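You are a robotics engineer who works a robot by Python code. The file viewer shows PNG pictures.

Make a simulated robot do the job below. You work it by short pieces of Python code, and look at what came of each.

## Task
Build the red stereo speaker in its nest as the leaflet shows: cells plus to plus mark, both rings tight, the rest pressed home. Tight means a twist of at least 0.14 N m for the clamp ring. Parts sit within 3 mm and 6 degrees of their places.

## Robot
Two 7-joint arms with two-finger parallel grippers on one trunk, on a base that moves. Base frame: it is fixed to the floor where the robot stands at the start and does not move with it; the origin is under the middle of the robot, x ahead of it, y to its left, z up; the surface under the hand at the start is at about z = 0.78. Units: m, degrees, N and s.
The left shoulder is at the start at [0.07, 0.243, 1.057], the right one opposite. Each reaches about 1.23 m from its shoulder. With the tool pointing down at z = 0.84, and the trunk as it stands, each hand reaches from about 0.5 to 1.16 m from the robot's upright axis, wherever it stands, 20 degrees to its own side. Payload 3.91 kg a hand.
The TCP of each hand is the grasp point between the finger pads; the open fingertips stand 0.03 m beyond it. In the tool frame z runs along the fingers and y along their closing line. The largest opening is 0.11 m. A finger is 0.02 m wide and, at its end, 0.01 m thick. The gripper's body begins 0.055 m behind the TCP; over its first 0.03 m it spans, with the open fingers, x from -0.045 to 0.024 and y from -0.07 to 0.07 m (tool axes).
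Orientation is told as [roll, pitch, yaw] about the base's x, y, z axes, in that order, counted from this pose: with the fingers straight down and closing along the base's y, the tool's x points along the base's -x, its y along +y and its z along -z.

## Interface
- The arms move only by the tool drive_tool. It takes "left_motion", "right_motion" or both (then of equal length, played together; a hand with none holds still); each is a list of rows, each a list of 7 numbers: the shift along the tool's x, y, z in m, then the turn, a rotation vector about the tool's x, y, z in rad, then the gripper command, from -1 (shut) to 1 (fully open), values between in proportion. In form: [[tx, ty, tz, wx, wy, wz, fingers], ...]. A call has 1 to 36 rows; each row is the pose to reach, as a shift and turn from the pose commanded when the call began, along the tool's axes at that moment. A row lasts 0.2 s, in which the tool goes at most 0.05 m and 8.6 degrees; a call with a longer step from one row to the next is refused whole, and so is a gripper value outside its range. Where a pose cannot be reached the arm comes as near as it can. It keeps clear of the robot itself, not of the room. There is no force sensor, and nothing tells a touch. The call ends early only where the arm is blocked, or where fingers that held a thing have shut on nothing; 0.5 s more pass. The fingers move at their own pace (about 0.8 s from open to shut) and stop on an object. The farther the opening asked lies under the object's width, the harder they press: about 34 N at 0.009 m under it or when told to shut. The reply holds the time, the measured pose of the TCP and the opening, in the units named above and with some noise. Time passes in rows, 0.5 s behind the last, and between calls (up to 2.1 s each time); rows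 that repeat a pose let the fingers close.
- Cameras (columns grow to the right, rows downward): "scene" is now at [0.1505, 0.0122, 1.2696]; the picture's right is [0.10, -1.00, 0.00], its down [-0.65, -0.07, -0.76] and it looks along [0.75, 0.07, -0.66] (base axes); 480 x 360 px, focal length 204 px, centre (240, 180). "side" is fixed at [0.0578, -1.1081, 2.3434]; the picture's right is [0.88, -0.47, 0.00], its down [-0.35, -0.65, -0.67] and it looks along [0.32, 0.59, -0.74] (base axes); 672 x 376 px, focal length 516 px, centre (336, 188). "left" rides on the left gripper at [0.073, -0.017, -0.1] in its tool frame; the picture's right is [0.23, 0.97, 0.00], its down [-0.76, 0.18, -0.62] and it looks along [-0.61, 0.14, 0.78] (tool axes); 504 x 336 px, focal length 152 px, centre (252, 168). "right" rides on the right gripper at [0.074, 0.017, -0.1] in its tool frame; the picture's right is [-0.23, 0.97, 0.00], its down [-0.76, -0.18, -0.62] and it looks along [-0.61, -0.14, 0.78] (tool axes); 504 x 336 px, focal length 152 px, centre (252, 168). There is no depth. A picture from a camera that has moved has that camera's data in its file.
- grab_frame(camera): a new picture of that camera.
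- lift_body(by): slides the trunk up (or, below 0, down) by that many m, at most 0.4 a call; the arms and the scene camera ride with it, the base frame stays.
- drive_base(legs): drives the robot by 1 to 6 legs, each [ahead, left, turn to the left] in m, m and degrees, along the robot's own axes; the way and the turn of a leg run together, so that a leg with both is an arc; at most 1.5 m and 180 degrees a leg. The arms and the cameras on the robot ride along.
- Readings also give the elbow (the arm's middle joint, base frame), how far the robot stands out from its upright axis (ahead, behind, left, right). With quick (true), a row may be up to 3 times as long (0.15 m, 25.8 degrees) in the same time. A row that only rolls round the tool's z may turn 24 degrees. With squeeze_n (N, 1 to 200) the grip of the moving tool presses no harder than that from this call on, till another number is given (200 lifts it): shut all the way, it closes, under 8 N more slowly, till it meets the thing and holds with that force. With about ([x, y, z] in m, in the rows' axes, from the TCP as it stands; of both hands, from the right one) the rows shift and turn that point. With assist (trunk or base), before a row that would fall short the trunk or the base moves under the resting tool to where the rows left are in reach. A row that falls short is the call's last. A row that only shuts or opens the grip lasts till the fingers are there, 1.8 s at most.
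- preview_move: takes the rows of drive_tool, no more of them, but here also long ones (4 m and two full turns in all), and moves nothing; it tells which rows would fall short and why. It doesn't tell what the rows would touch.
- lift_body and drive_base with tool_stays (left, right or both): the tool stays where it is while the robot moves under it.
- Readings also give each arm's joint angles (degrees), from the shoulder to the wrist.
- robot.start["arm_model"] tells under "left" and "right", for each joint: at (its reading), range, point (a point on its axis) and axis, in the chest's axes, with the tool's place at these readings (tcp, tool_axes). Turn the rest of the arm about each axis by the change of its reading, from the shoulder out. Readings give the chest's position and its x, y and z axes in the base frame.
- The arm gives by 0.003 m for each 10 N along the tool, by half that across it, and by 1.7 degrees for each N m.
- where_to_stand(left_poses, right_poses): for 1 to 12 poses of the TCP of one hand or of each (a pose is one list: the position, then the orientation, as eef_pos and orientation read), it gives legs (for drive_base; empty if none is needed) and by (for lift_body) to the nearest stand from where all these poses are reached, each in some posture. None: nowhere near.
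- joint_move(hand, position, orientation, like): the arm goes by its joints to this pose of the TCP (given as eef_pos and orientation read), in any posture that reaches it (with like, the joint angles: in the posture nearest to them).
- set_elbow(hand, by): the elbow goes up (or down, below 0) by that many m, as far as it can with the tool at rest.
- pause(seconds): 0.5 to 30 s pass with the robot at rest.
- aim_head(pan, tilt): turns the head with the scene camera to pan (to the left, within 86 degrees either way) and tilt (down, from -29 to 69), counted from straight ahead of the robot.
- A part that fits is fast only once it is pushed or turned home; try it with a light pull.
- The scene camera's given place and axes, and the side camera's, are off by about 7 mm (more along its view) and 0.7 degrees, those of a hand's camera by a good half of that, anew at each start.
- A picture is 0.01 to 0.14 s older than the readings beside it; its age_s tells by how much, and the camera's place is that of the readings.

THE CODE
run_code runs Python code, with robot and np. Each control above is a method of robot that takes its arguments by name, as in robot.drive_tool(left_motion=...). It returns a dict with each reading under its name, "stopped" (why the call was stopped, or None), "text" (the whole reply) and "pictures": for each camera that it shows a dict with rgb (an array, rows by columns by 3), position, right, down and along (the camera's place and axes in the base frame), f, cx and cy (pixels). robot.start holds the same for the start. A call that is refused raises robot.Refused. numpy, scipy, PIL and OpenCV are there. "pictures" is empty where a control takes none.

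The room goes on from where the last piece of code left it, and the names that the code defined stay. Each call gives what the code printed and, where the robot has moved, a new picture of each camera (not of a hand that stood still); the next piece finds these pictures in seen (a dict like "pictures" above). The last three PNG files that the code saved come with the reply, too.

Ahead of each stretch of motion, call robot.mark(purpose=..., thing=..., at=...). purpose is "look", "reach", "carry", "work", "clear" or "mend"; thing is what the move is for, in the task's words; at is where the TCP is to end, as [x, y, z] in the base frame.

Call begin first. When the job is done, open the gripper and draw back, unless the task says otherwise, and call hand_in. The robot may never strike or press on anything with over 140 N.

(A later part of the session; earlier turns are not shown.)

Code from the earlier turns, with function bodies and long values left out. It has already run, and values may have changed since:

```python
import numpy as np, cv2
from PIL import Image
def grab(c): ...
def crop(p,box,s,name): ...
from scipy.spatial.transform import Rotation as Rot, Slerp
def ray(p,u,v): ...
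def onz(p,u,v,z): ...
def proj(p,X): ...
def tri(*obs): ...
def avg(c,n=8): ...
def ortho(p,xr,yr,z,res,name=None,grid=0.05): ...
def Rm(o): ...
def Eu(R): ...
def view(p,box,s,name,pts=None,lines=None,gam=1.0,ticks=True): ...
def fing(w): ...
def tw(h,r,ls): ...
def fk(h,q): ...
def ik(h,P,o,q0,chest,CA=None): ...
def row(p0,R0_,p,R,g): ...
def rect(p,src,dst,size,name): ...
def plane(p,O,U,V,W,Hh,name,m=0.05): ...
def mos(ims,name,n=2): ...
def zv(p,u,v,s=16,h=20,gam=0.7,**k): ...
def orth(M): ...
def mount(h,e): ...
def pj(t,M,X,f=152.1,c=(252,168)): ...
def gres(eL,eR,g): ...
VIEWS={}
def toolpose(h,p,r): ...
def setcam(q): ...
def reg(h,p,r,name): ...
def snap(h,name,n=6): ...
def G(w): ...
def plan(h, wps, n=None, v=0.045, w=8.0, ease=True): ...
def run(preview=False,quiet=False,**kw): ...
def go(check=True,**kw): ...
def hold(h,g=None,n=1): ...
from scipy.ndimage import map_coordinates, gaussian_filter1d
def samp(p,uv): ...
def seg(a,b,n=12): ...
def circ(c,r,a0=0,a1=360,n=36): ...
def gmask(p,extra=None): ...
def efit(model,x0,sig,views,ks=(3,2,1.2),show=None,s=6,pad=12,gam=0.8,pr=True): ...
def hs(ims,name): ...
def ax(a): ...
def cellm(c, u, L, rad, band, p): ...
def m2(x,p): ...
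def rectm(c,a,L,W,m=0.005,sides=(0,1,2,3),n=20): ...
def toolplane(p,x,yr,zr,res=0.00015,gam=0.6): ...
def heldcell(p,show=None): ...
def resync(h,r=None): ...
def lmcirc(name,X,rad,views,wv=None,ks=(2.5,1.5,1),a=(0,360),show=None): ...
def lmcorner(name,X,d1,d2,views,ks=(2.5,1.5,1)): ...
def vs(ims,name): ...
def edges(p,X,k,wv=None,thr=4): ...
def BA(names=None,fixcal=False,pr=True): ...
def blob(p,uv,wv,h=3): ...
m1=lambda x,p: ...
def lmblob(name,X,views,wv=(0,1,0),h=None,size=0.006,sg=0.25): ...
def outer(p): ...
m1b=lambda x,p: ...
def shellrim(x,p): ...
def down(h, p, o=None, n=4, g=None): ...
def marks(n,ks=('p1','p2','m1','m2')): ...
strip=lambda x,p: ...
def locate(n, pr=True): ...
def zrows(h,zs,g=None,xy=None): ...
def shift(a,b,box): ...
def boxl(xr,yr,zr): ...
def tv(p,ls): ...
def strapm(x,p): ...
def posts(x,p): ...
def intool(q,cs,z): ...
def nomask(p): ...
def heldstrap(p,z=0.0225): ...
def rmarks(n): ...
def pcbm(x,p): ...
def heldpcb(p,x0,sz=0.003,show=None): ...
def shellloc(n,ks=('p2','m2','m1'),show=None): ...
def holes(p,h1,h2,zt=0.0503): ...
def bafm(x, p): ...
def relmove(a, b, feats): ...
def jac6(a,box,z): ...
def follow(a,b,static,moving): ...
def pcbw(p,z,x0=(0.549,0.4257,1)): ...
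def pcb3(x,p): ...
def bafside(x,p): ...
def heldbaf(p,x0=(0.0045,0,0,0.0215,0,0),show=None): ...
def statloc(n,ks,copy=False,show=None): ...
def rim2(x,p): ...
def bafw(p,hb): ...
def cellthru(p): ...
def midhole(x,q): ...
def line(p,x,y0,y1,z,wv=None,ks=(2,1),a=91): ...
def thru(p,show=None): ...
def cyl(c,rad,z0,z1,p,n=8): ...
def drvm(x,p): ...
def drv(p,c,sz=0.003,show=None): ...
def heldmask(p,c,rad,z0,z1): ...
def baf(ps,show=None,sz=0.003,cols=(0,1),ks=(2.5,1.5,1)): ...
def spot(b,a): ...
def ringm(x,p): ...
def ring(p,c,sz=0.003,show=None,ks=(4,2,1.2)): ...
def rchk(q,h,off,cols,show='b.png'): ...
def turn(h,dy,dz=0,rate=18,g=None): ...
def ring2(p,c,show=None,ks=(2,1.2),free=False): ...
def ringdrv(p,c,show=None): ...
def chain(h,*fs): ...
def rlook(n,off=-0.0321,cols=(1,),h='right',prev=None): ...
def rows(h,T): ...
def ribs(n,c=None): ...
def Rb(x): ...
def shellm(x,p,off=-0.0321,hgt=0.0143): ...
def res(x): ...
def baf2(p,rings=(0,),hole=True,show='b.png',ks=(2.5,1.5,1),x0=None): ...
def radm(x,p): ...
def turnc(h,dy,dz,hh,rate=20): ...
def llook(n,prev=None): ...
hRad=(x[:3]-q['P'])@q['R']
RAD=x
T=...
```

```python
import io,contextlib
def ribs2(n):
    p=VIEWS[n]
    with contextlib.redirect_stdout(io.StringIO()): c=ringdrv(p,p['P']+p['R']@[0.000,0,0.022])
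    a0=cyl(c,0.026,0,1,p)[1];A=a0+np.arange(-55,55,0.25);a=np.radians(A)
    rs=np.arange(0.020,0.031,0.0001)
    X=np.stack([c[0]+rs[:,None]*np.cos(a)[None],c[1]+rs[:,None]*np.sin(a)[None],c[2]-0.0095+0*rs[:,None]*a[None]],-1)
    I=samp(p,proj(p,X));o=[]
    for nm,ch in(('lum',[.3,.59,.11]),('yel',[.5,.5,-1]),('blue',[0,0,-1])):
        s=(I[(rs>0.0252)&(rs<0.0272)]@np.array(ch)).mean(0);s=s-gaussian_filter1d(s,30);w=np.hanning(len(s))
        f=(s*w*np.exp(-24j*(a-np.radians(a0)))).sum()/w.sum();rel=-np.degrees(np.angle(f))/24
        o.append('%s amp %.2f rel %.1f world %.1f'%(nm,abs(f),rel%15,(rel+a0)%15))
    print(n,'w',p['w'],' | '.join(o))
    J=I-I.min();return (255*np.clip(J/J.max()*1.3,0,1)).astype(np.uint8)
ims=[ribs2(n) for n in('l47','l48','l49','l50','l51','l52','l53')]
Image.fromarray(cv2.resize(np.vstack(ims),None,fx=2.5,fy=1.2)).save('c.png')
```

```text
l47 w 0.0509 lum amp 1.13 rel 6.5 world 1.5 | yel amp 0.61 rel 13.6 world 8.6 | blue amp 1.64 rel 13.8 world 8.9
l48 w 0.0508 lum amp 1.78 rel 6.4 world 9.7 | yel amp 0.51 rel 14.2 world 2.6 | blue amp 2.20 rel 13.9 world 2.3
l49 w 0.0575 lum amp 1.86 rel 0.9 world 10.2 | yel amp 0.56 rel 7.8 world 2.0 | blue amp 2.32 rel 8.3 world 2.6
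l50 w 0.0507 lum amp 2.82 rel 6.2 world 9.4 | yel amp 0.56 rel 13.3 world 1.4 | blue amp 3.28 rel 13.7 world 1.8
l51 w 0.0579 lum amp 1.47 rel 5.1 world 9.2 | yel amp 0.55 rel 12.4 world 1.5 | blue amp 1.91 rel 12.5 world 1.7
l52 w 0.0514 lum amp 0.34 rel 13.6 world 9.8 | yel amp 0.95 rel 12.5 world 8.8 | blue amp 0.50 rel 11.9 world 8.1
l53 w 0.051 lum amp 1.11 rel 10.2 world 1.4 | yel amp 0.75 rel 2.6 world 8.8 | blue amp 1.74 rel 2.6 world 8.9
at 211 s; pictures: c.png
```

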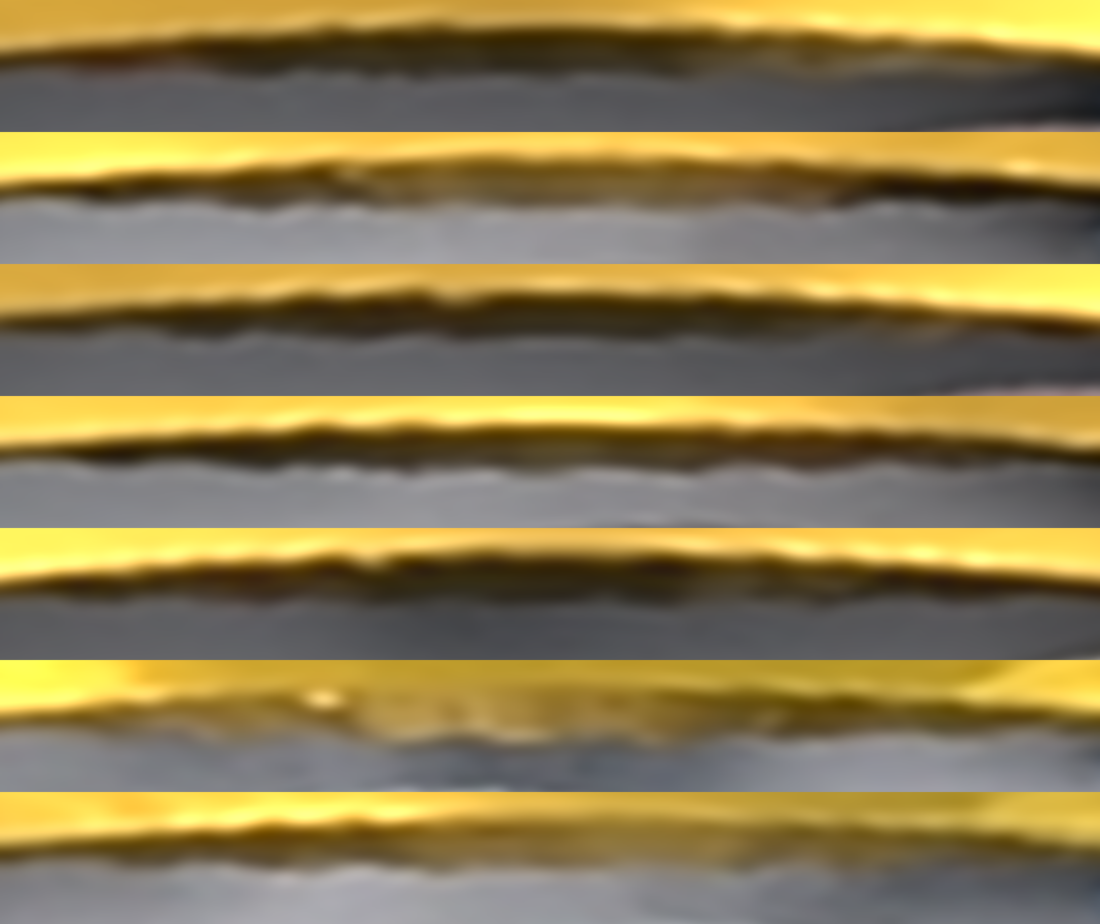

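```python
robot.mark(purpose='carry',thing='passive radiator (left hand lets go and draws back)',at=[0.5475,0.515,0.903])
TL=chain('left',lambda:hold('left',G(0.064),3),lambda:plan('left',[([0.5469,0.5716,0.905],None,None),([0.535,0.63,0.97],-12,None),([0.49,0.76,1.01],0,G(0.08))],n=11))
TR=plan('right',[([0.4962,-0.109,0.86],None,None),([0.505,-0.03,0.925],None,None),([0.545,0.42,0.94],-89.5,None),([0.549,0.505,0.928],None,None),([0.5492,0.5172,0.903],-89.5,None)],n=22)
r=go(left=TL,right=TR)
q=snap('right','q61')
def radchk(q,show='a.png'):
    x=efit(radm,np.r_[q['P']+q['R']@hRad,RAD[3:]],[.005,.005,.0002,.003,.003,.003,.005],[q],show=show);print('held',(x[:3]-q['P'])@q['R'])
    heldmask(q,hRad,0.0205,0.023,0.037)
    b=baf2(q,rings=(0,1),x0=np.array([0.5478,0.4963,0.8422,90.6]));print('rad-hole',(x[:3]-spot(b,0.0211))*1000,'tcp-hole',(q['P']-spot(b,0.0211))*1000);return b
b=radchk(q)
S=avg('scene',12);view(S,(80,160,170,230),13,'c.png',gam=0.7)
```

```text
22 rows: every row is in reach
left t 216.1 pos [0.4883, 0.7566, 1.0103] err mm [-1.7 -3.4  0.3] ori [0.1, 0.2, 0.0] w 0.0783 q [28.7, 121.9, -30.9, 124.0, 113.8, -76.3, 15.2] elbow [-0.001, 0.8428, 1.3112] chest z 1.0571
right t 216.1 pos [0.5482, 0.5187, 0.9034] err mm [-1.   1.5  0.4] ori [-0.2, -0.2, -89.5] w 0.023 q [90.4, -10.3, -85.8, 93.8, -89.6, 94.0, 13.4] elbow [0.6242, 0.0199, 1.0622] chest z 1.0571
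q61 read [0.5482 0.5187 0.9034] cam [0.5487 0.5183 0.9052] cmd [0.5492 0.5172 0.903 ] | ori [-0.2, -0.2, -89.5] [ -0.15  -0.2  -89.47] [  0.    0.  -89.5] w 0.023
fit [0.5491 0.522  0.869  0.0176 0.0063 0.0115 0.015 ] 
 sd [0.0001 0.0004 0.0002 0.0003 0.0009 0.0001 0.0007] rms px 0.29 n 62
held [0.0036 0.0008 0.0353]
fit [ 0.5482  0.496   0.8421 90.7951] 
 sd [0.0001 0.     0.0001 0.079 ] rms px 0.17 n 121
rad-hole [ 1.1534  4.9351 26.9156] tcp-hole [ 0.5199  1.4066 62.1842]
at 216 s; pictures: scene, right, left, side, a.png, b.png, c.png
```

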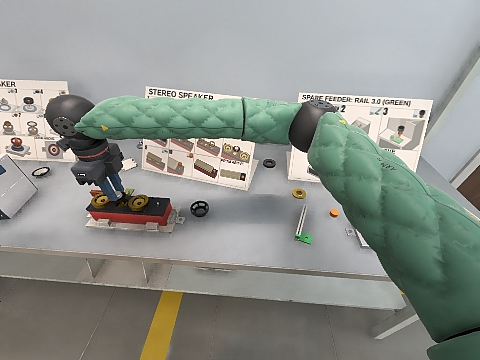

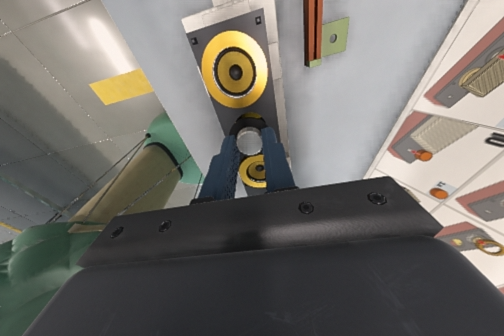

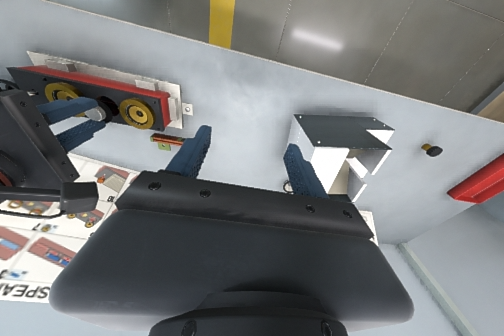

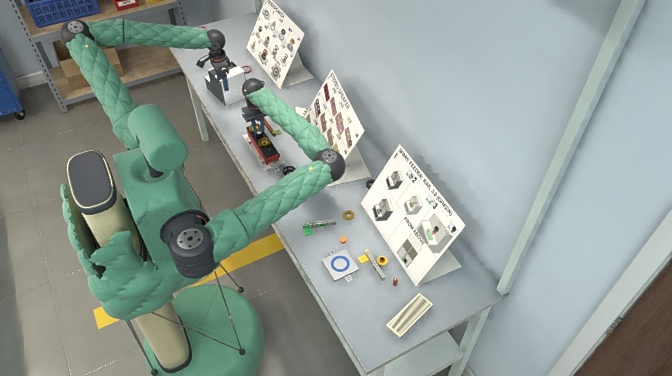

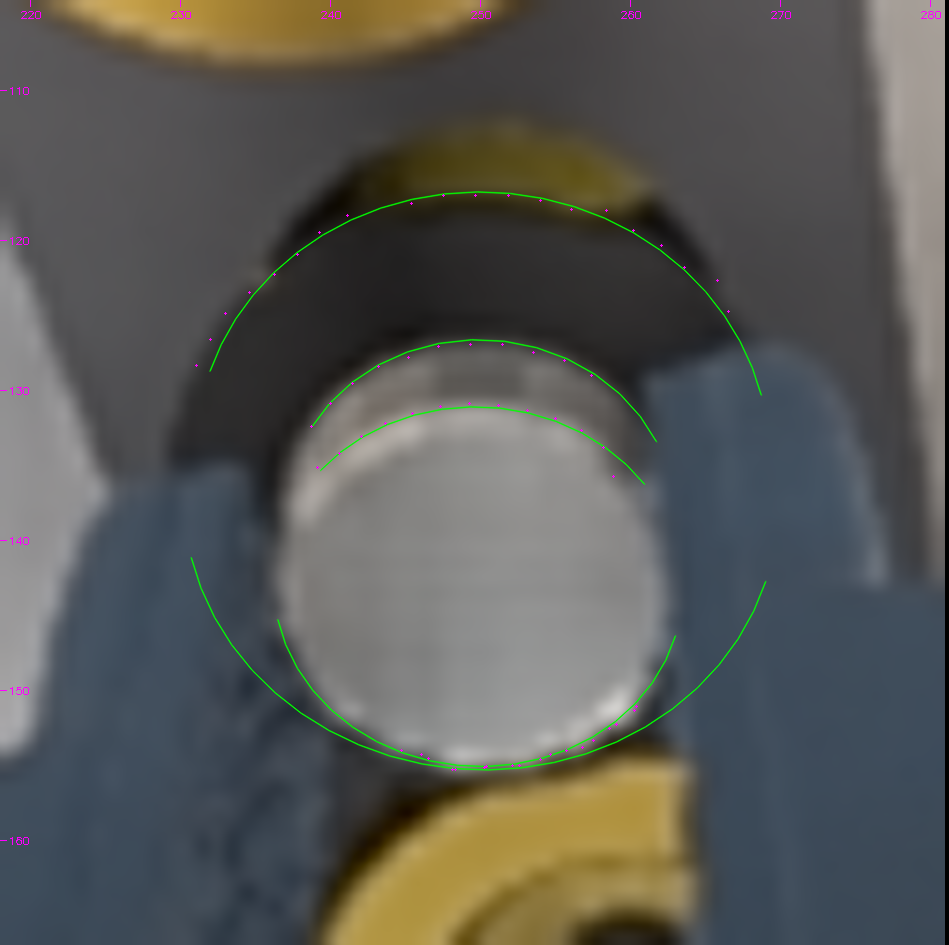

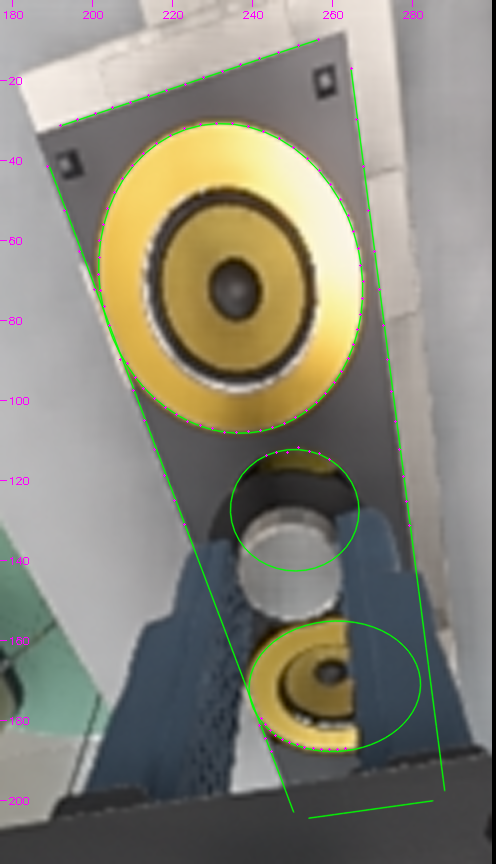

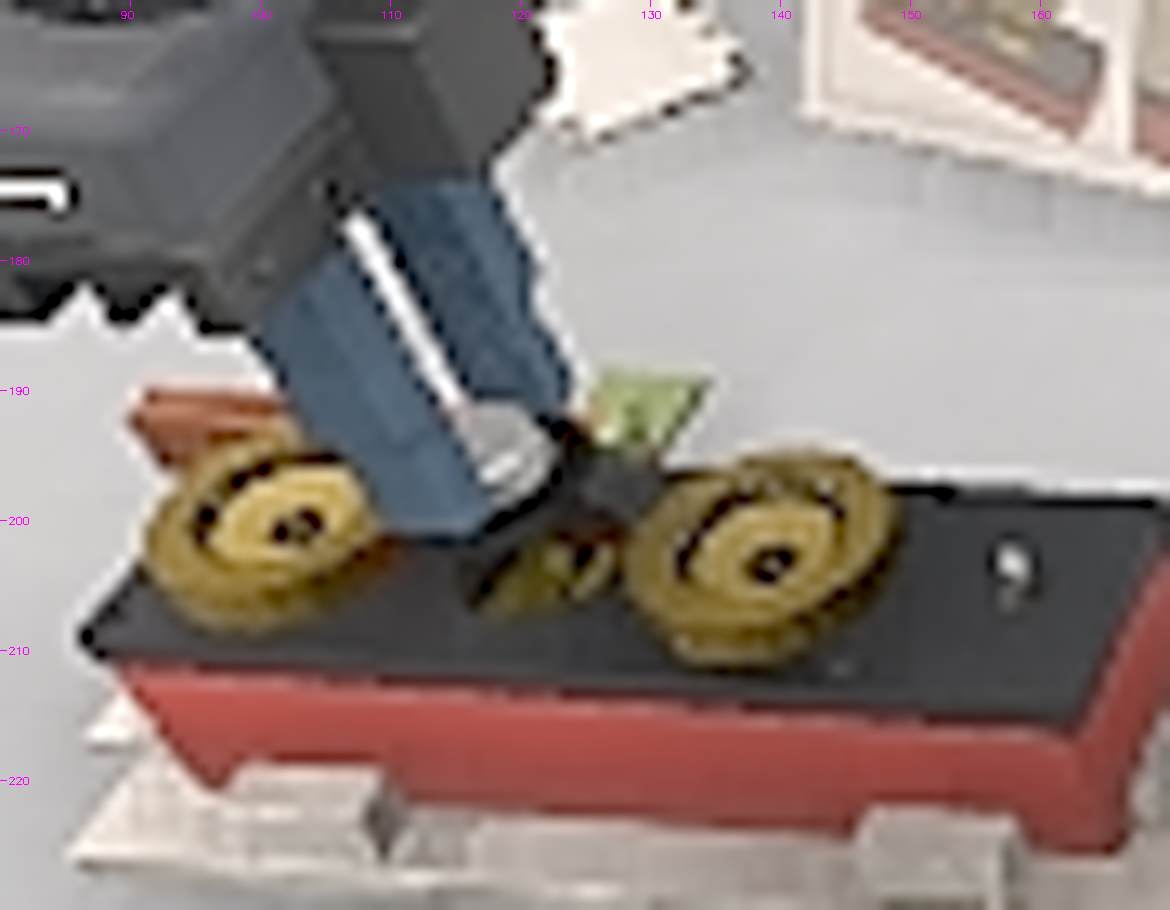

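```python
robot.mark(purpose='carry',thing='passive radiator',at=[0.5475,0.5153,0.878])
r=go(right=down('right',[0.5490,0.5150,0.8862],n=4))
q=snap('right','q62');print(shift(VIEWS['q61'],q,(238,124,261,150)))
def radchk(q):
    heldmask(q,hRad,0.0205,0.023,0.037)
    b=baf2(q,rings=(0,1),x0=np.array([0.5478,0.4963,0.8422,90.7]));print('rad-hole',(q['P']+q['R']@hRad-spot(b,0.0211))*1000,'tcp-hole',(q['P']-spot(b,0.0211))*1000);return b
b=radchk(q);view(q,(215,95,290,175),11,'a.png',gam=0.6)
```

```text
4 rows: every row is in reach
right t 217.1 pos [0.5479, 0.5153, 0.8873] err mm [-1.1  0.3  1.1] ori [-0.2, -0.2, -89.5] w 0.023 q [89.5, -9.9, -86.9, 94.4, -90.4, 93.2, 13.6] elbow [0.6267, 0.0146, 1.0533] chest z 1.0572
q62 read [0.5479 0.5153 0.8873] cam [0.5473 0.515  0.8885] cmd [0.549  0.515  0.8862] | ori [-0.2, -0.2, -89.5] [ -0.18  -0.31 -89.51] [  0.    0.  -89.5] w 0.023
[-0.12  0.05]
fit [ 0.5485  0.496   0.8423 90.8105] 
 sd [0.0001 0.     0.0001 0.0897] rms px 0.19 n 104
rad-hole [-0.4241 -0.5    10.2872] tcp-hole [-0.5714 -1.9793 45.5557]
at 217 s; pictures: scene, right, side, b.png, a.png
```

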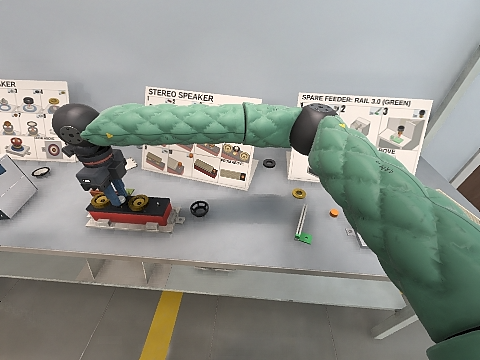

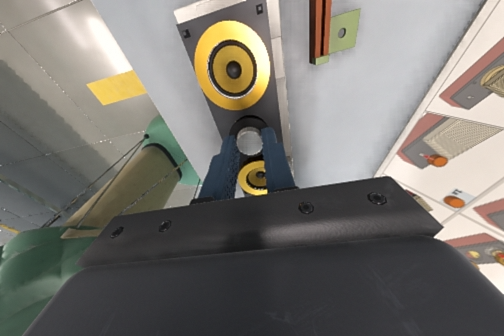

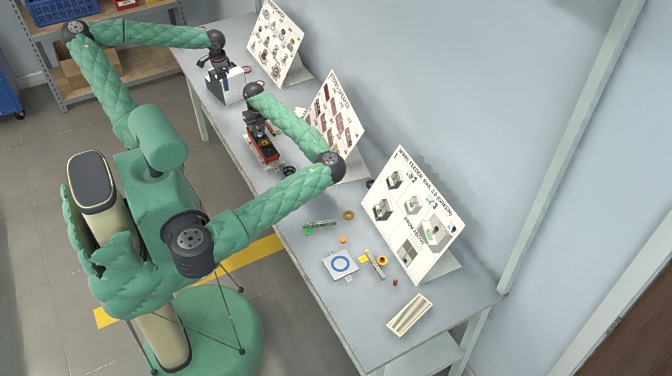

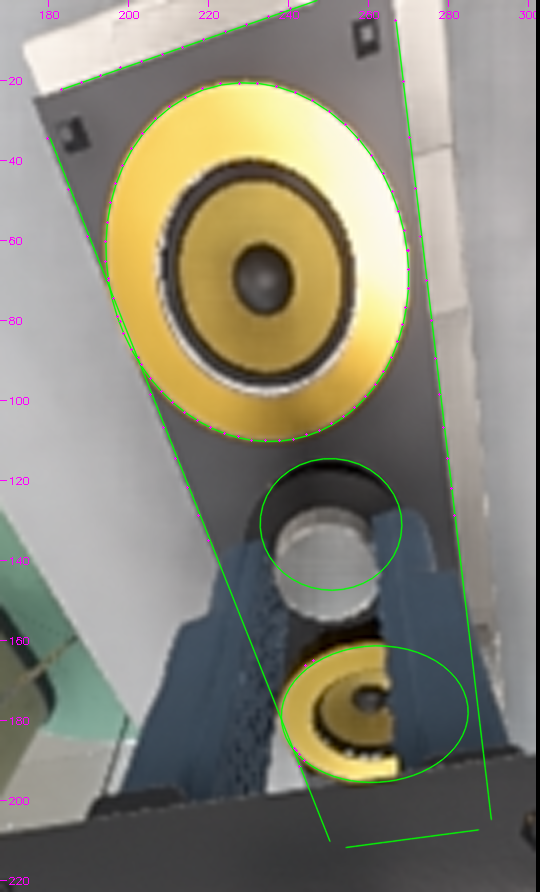

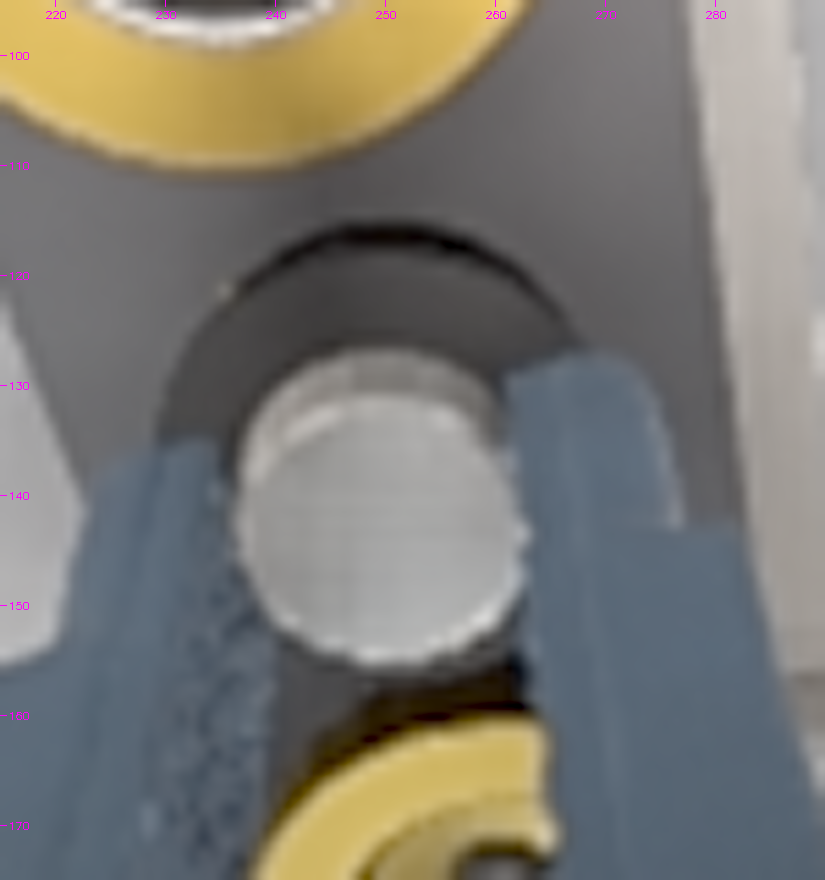

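```python
r=go(right=zrows('right',[0.8845,0.882,0.879,0.8765,0.8745],xy=[0.5495,0.5156]))
q=snap('right','q63');print(shift(VIEWS['q62'],q,(238,124,261,150)))
b=radchk(q);view(q,(215,95,290,175),11,'a.png',gam=0.6)
```

```text
5 rows: every row is in reach
right t 218.3 pos [0.5478, 0.5155, 0.8826] err mm [-1.7 -0.1  8.1] ori [-0.1, 0.1, -89.4] w 0.0227 q [89.1, -9.9, -87.3, 94.3, -91.0, 92.6, 13.4] elbow [0.6238, 0.017, 1.0504] chest z 1.0572
q63 read [0.5478 0.5155 0.8826] cam [0.5494 0.5155 0.8817] cmd [0.5495 0.5156 0.8745] | ori [-0.1, 0.1, -89.4] [ -0.14   0.04 -89.36] [  0.    0.  -89.5] w 0.0227
[0.32 0.25]
fit [ 0.5481  0.4953  0.843  90.7562] 
 sd [0.0001 0.     0.0001 0.105 ] rms px 0.21 n 106
rad-hole [0.9425 0.8322 3.9475] tcp-hole [ 0.758  -0.848  39.2069]
at 218 s; pictures: scene, right, side, b.png, a.png
```

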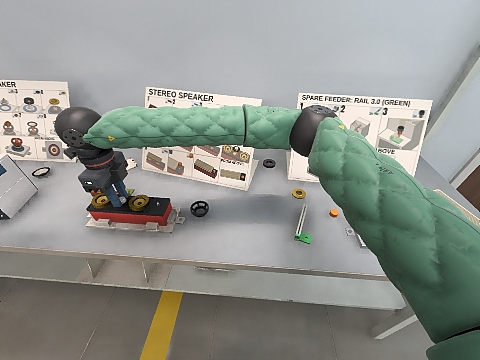

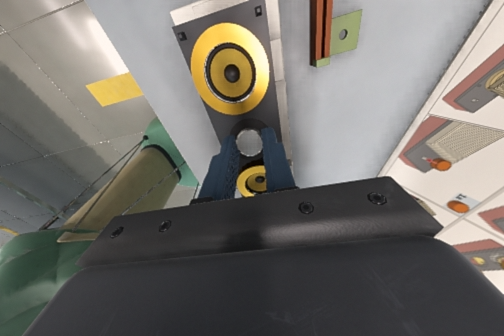

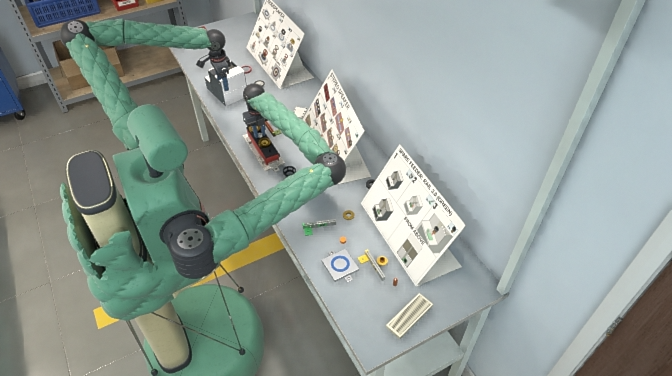

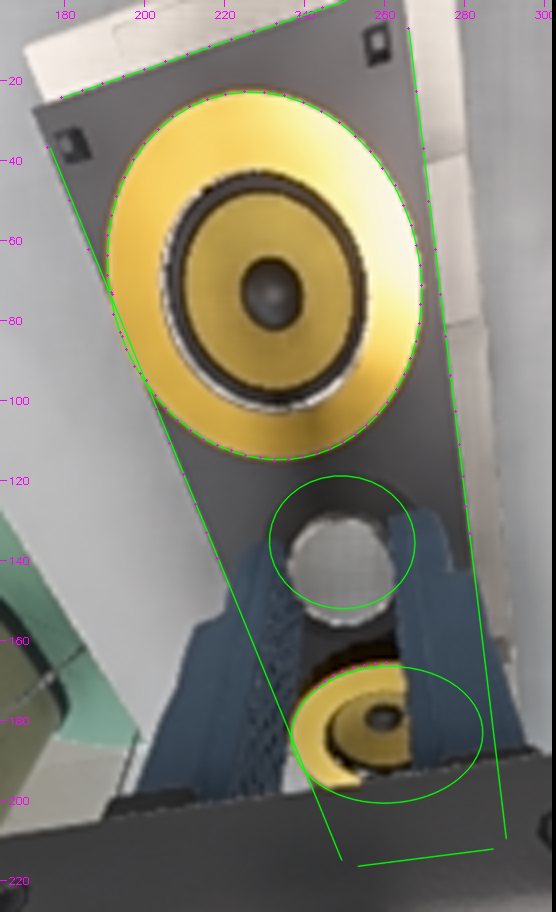

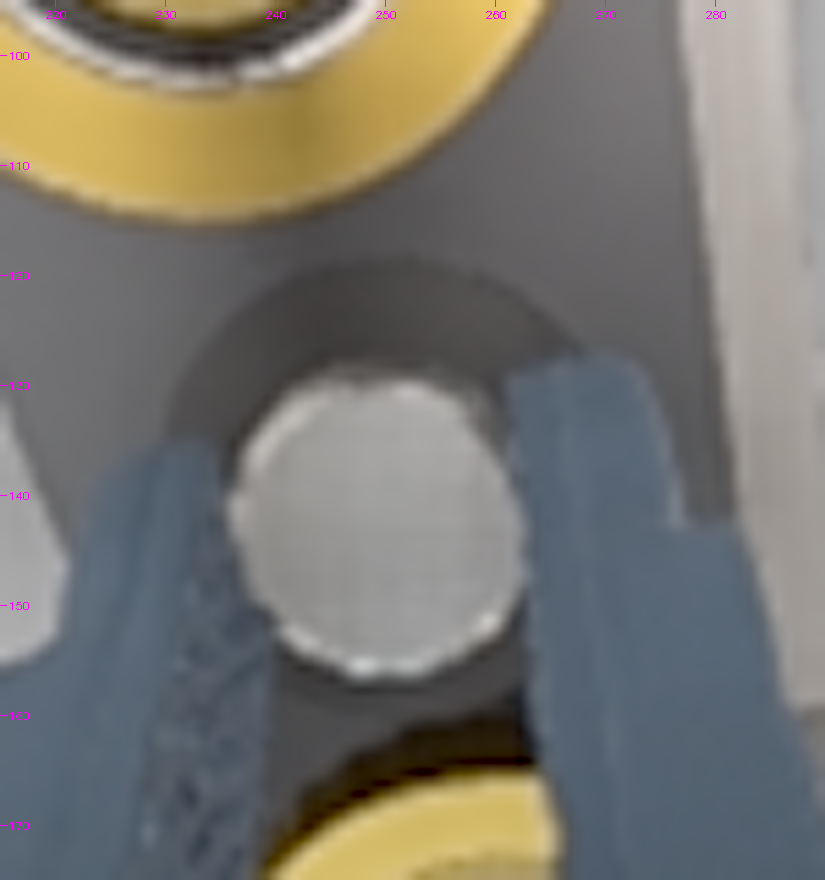

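```python
def radt(x,p):
    # boss top centre in tool, tilt about tool y, tilt about tool x
    R=p['R']@Rot.from_euler('yx',x[3:5],degrees=True).as_matrix();o=p['P']+p['R']@x[:3]
    f=lambda P:P@R.T+o;d=R.T@(p['position']-o);a=np.degrees(np.arctan2(d[1],d[0]))
    return [f(circ([0,0,0.0111],0.0194,a-70,a+70,24)),f(circ([0,0,0.0082],0.0194,a+130,a+230,16)),f(circ([0,0,0],0.0119,a+100,a+260,20)),f(circ([0,0,0],0.0119,a-50,a+50,14)),f(circ([0,0,0.0082],0.0119,a-60,a+60,14))]
for n,t in(('q59',0),('q60',0),('q62',0),('q63',-15)):
    p=VIEWS[n];p['mask']=gmask(p)
    x=efit(radt,[0.0016+(0.001 if t else 0),0.0003,0.0242,t,0],[.003,.001,.002,15,2],[p],ks=(1.8,1.2,0.8),show='a.png' if t else None)
L=avg('left',12);S=avg('scene',12)
hs([view(L,(70,80,140,140),11,None,gam=0.5),view(S,(100,185,140,220),16,None,gam=0.5)],'c.png')
```

```text
fit [ 0.0029  0.0006  0.0213 -0.2588 -0.2408] 
 sd [0.0002 0.0001 0.0004 0.41   0.6667] rms px 0.14 n 80
fit [ 0.0015  0.0002  0.0242 -0.3786  0.0666] 
 sd [0.0002 0.0001 0.0004 0.4745 0.9519] rms px 0.12 n 60
fit [ 0.0021  0.0003  0.023  -0.4548 -0.102 ] 
 sd [0.0002 0.0001 0.0005 0.5699 1.0857] rms px 0.21 n 51
fit [  0.0029   0.0003   0.0221 -13.2242  -1.1028] 
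 sd [0.0002 0.0002 0.0004 0.5773 1.1565] rms px 0.18 n 47
at 218 s; pictures: a.png, c.png
```

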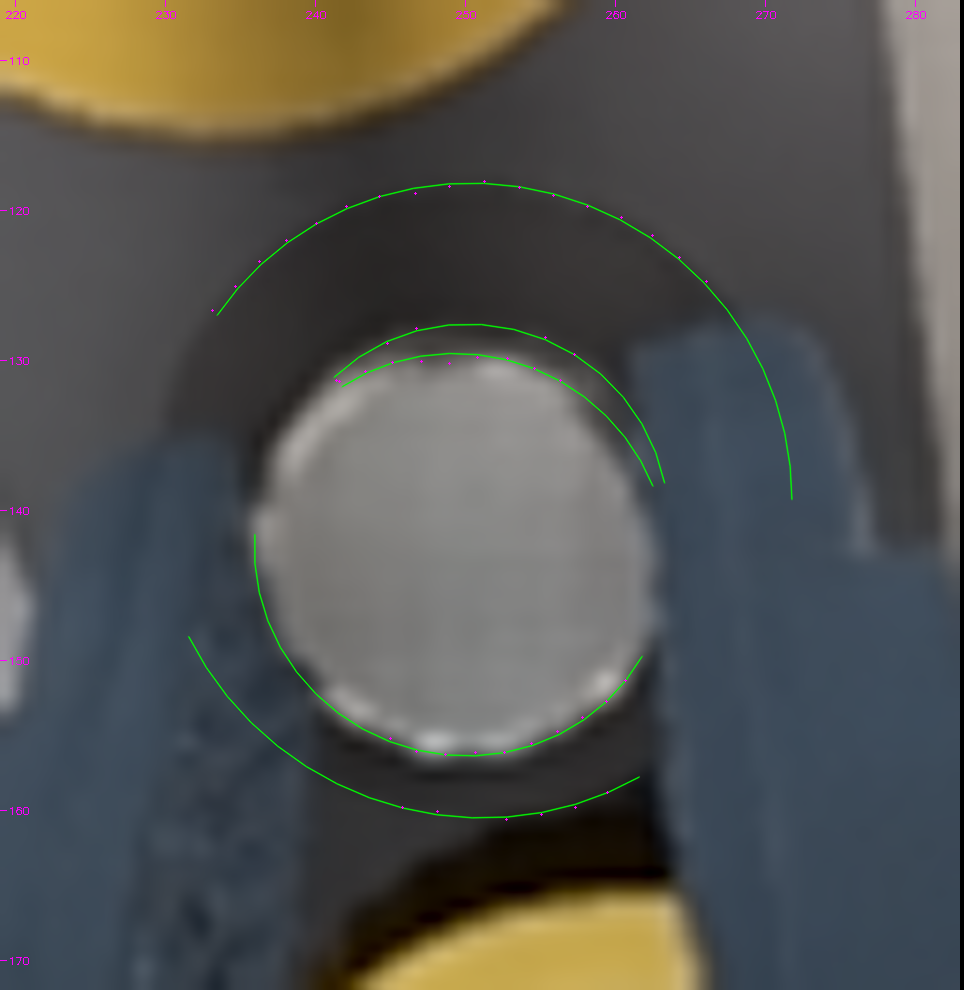

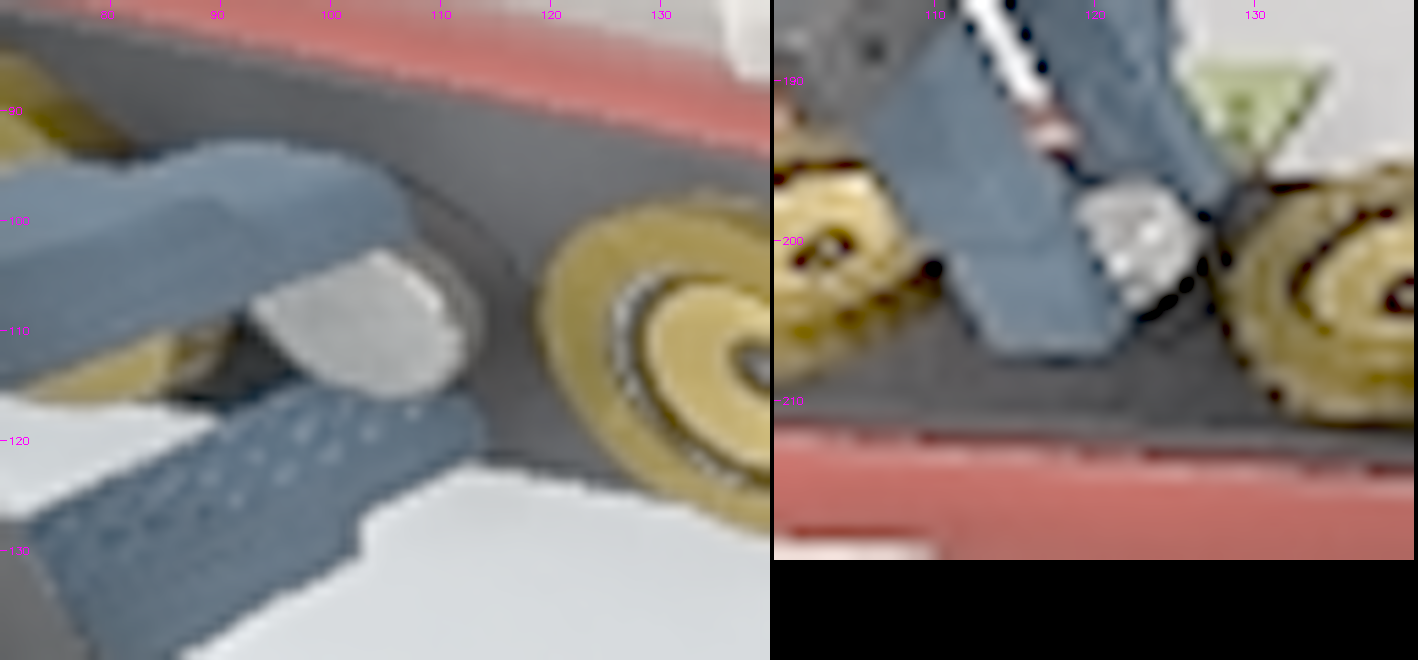

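```python
robot.mark(purpose='mend',thing='passive radiator',at=[0.548,0.519,0.882])
T=chain('right',lambda:zrows('right',[0.8795,0.883]),lambda:zrows('right',[0.883],xy=[0.5492,0.518]),lambda:zrows('right',[0.8828],xy=[0.5490,0.5205]))
r=go(right=T)
def radlook(n,t=-10):
    q=snap('right',n);q['mask']=gmask(q)
    x=efit(radt,[0.002,0.0003,0.0235,t,0],[.003,.001,.001,15,2],[q],ks=(1.8,1.2,0.8),show='a.png')
    b=radchk(q);R=q['R']@Rot.from_euler('yx',x[3:5],degrees=True).as_matrix()
    print('flange underside - hole',(q['P']+q['R']@x[:3]+R@[0,0,0.0111]-spot(b,0.0211))*1000);return q
q=radlook('q64')
```

```text
4 rows: every row is in reach
right t 219.4 pos [0.5463, 0.5191, 0.8832] err mm [-2.7 -1.4  0.4] ori [-0.3, -0.3, -89.6] w 0.0226 q [89.4, -10.4, -87.2, 93.7, -90.6, 93.0, 13.4] elbow [0.6276, 0.0206, 1.0571] chest z 1.0567
q64 read [0.5463 0.5191 0.8832] cam [0.5482 0.5187 0.8852] cmd [0.549  0.5205 0.8828] | ori [-0.3, -0.3, -89.6] [ -0.06  -0.23 -89.38] [  0.    0.  -89.5] w 0.0226
fit [  0.0029   0.0003   0.022  -12.4613  -1.2634] 
 sd [0.0002 0.0001 0.0005 0.6423 1.1209] rms px 0.27 n 45
fit [ 0.5476  0.495   0.8424 90.7587] 
 sd [0.0001 0.     0.0001 0.0974] rms px 0.22 n 104
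rad-hole [0.1346 4.256  6.5767] tcp-hole [-0.0169  2.7827 41.8455]
flange underside - hole [0.4073 3.1618 8.964 ]
at 219 s; pictures: scene, right, side, a.png, b.png
```

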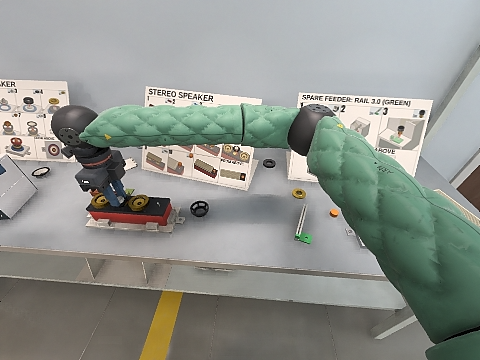

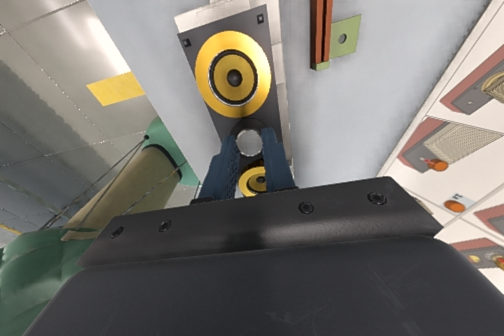

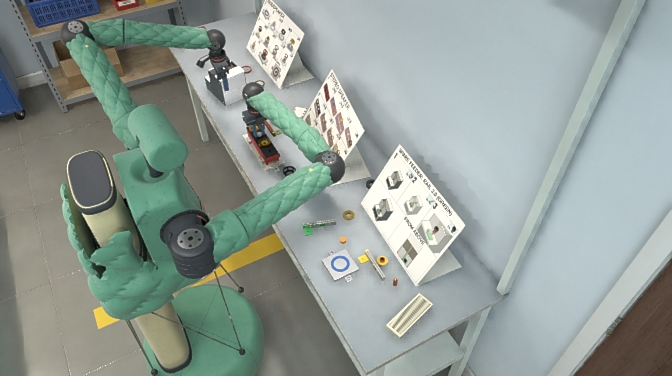

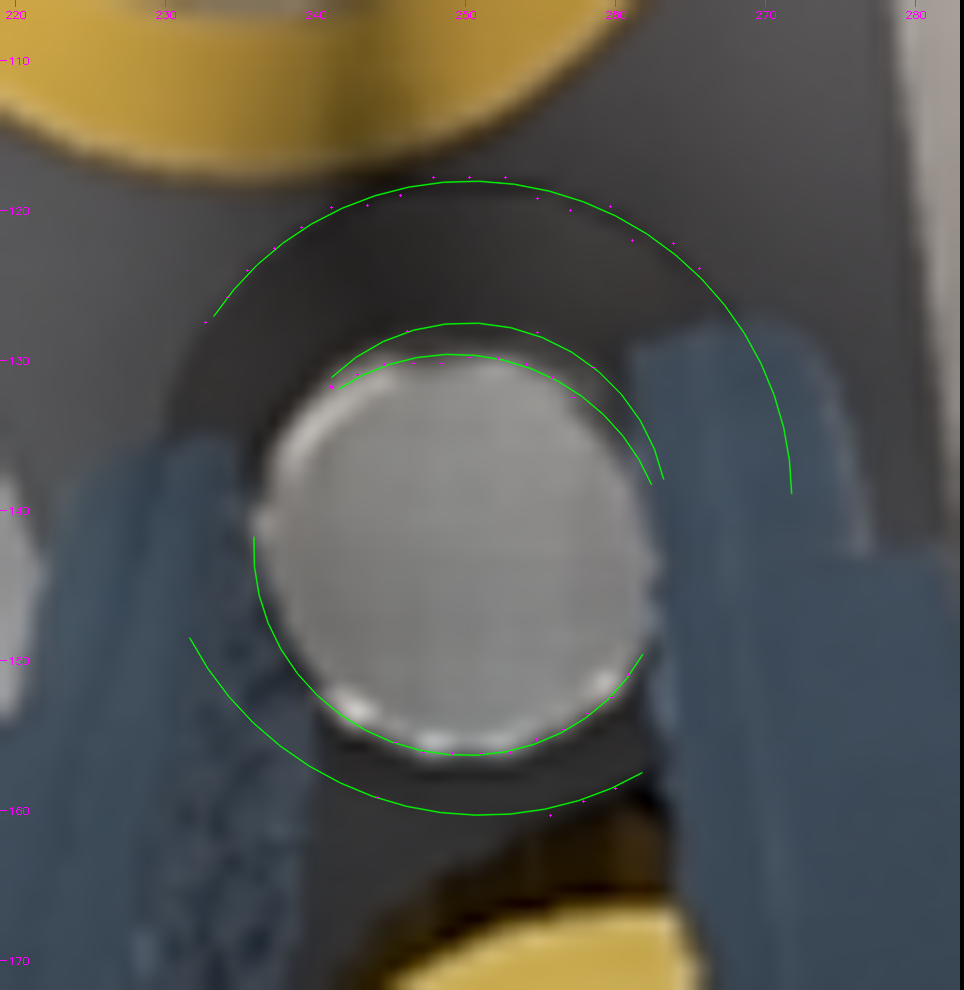

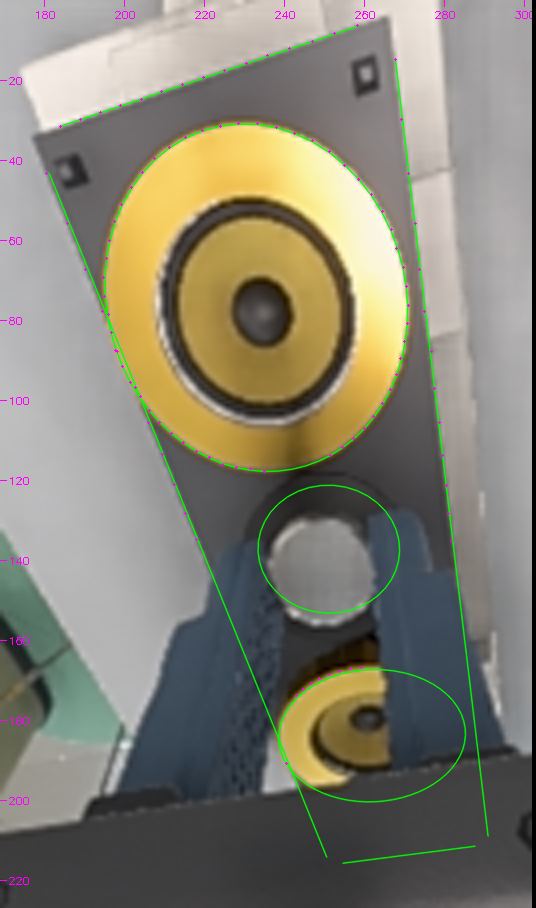

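```python
robot.mark(purpose='work',thing='passive radiator',at=[0.5475,0.5165,0.877])
T=np.vstack([zrows('right',[0.881,0.879],xy=[0.5488,0.5203]),zrows('right',[0.877],xy=[0.5488,0.5195]),zrows('right',[0.875],xy=[0.5488,0.5185])])
r=go(right=T)
q=radlook('q65',-5)
```

```text
4 rows: every row is in reach
right t 220.5 pos [0.5477, 0.5167, 0.8787] err mm [-1.1 -1.8  3.7] ori [0.0, -0.2, -89.5] w 0.0226 q [89.2, -10.2, -87.5, 94.1, -91.0, 92.6, 13.5] elbow [0.6246, 0.0196, 1.0518] chest z 1.0581
q65 read [0.5477 0.5167 0.8787] cam [0.5472 0.516  0.8794] cmd [0.5488 0.5185 0.875 ] | ori [0.0, -0.2, -89.5] [ -0.01  -0.22 -89.48] [  0.    0.  -89.5] w 0.0226
fit [ 0.002   0.0003  0.0216 -0.6365 -0.1039] 
 sd [0.0002 0.0001 0.0004 0.554  1.0699] rms px 0.15 n 54
fit [ 0.5476  0.4951  0.8414 90.7193] 
 sd [0.0001 0.     0.0001 0.104 ] rms px 0.22 n 105
rad-hole [0.4332 1.6282 2.3429] tcp-hole [ 0.1735  0.1217 37.6097]
flange underside - hole [0.4789 1.8983 4.895 ]
at 221 s; pictures: scene, right, side, a.png, b.png
```

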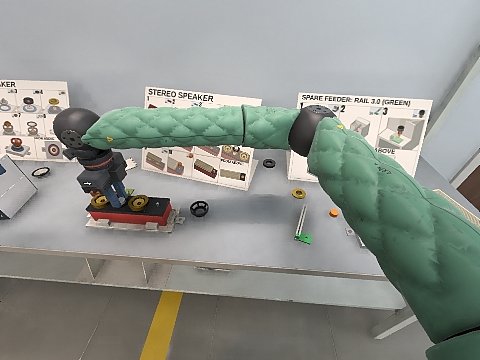

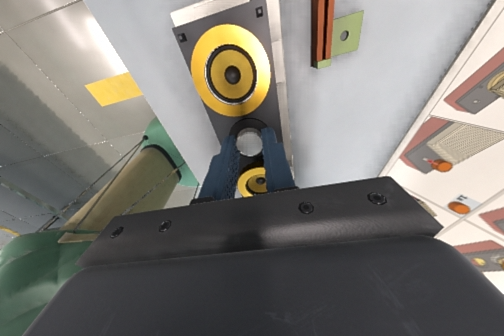

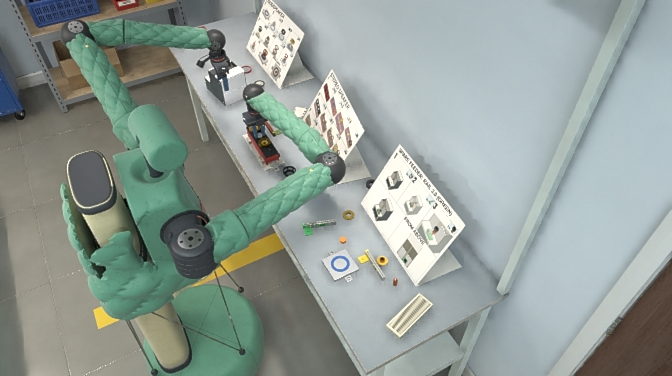

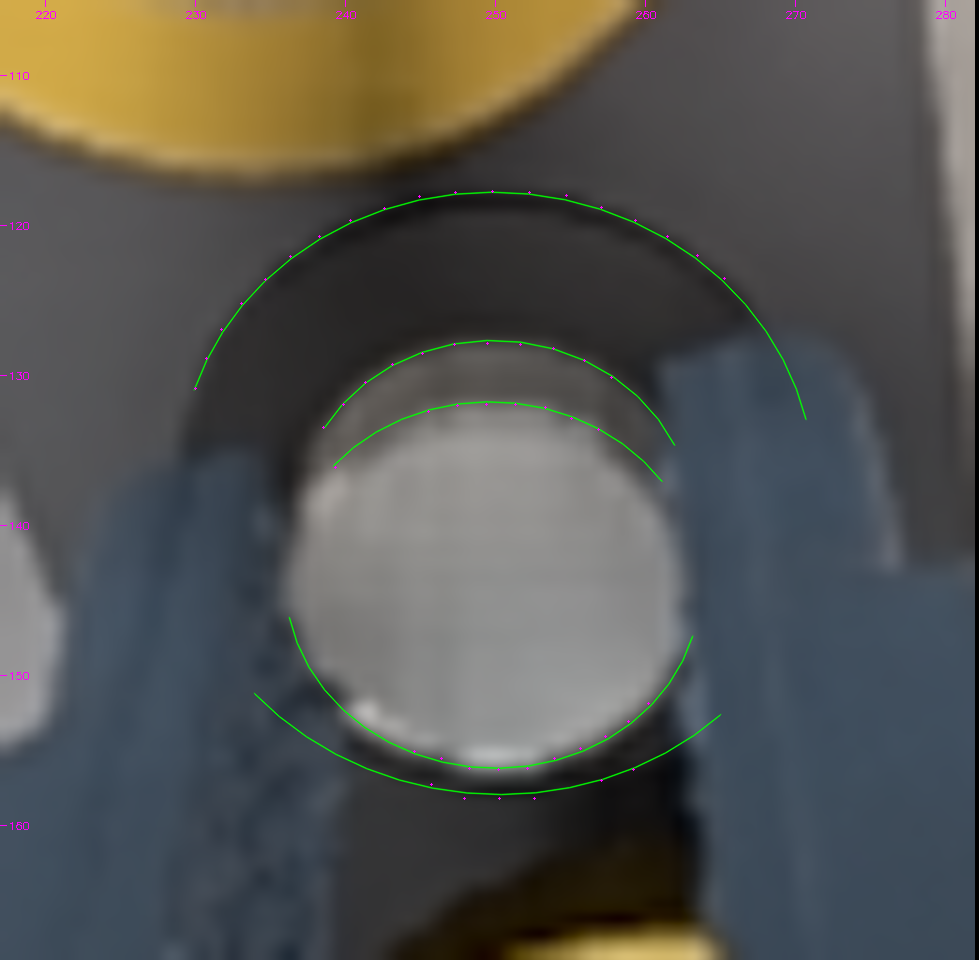

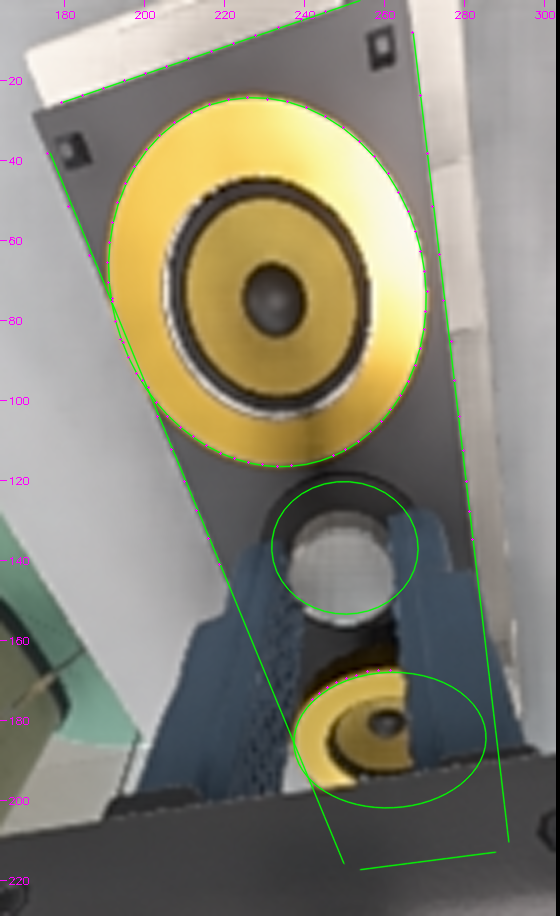

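```python
r=go(right=zrows('right',[0.873,0.870,0.867,0.864],xy=[0.5488,0.5178]),squeeze_n=25)
q=radlook('q66',0)
hs([view(VIEWS[k],(215,100,285,175),9,None,gam=0.55) for k in('q65','q66')],'c.png')
```

```text
4 rows: every row is in reach
right t 221.5 pos [0.5481, 0.5161, 0.8754] err mm [-0.7 -1.7 11.4] ori [0.3, 0.0, -89.5] w 0.0226 q [89.0, -10.2, -87.7, 94.0, -91.3, 92.4, 13.4] elbow [0.6259, 0.0207, 1.051] chest z 1.0583
q66 read [0.5481 0.5161 0.8754] cam [0.5481 0.5161 0.878 ] cmd [0.5488 0.5178 0.864 ] | ori [0.3, 0.0, -89.5] [  0.17   0.03 -89.55] [  0.    0.  -89.5] w 0.0226
fit [ 0.0003 -0.      0.0237  3.545   0.5472] 
 sd [0.0002 0.0001 0.0005 0.4836 1.0896] rms px 0.26 n 52
fit [ 0.5484  0.495   0.8411 90.7565] 
 sd [0.0001 0.     0.0001 0.1097] rms px 0.22 n 100
rad-hole [0.3969 1.6564 0.3644] tcp-hole [-0.0092  0.0098 35.6235]
flange underside - hole [-0.0197  1.0313  0.8128]
at 222 s; pictures: scene, side, a.png, b.png, c.png
```

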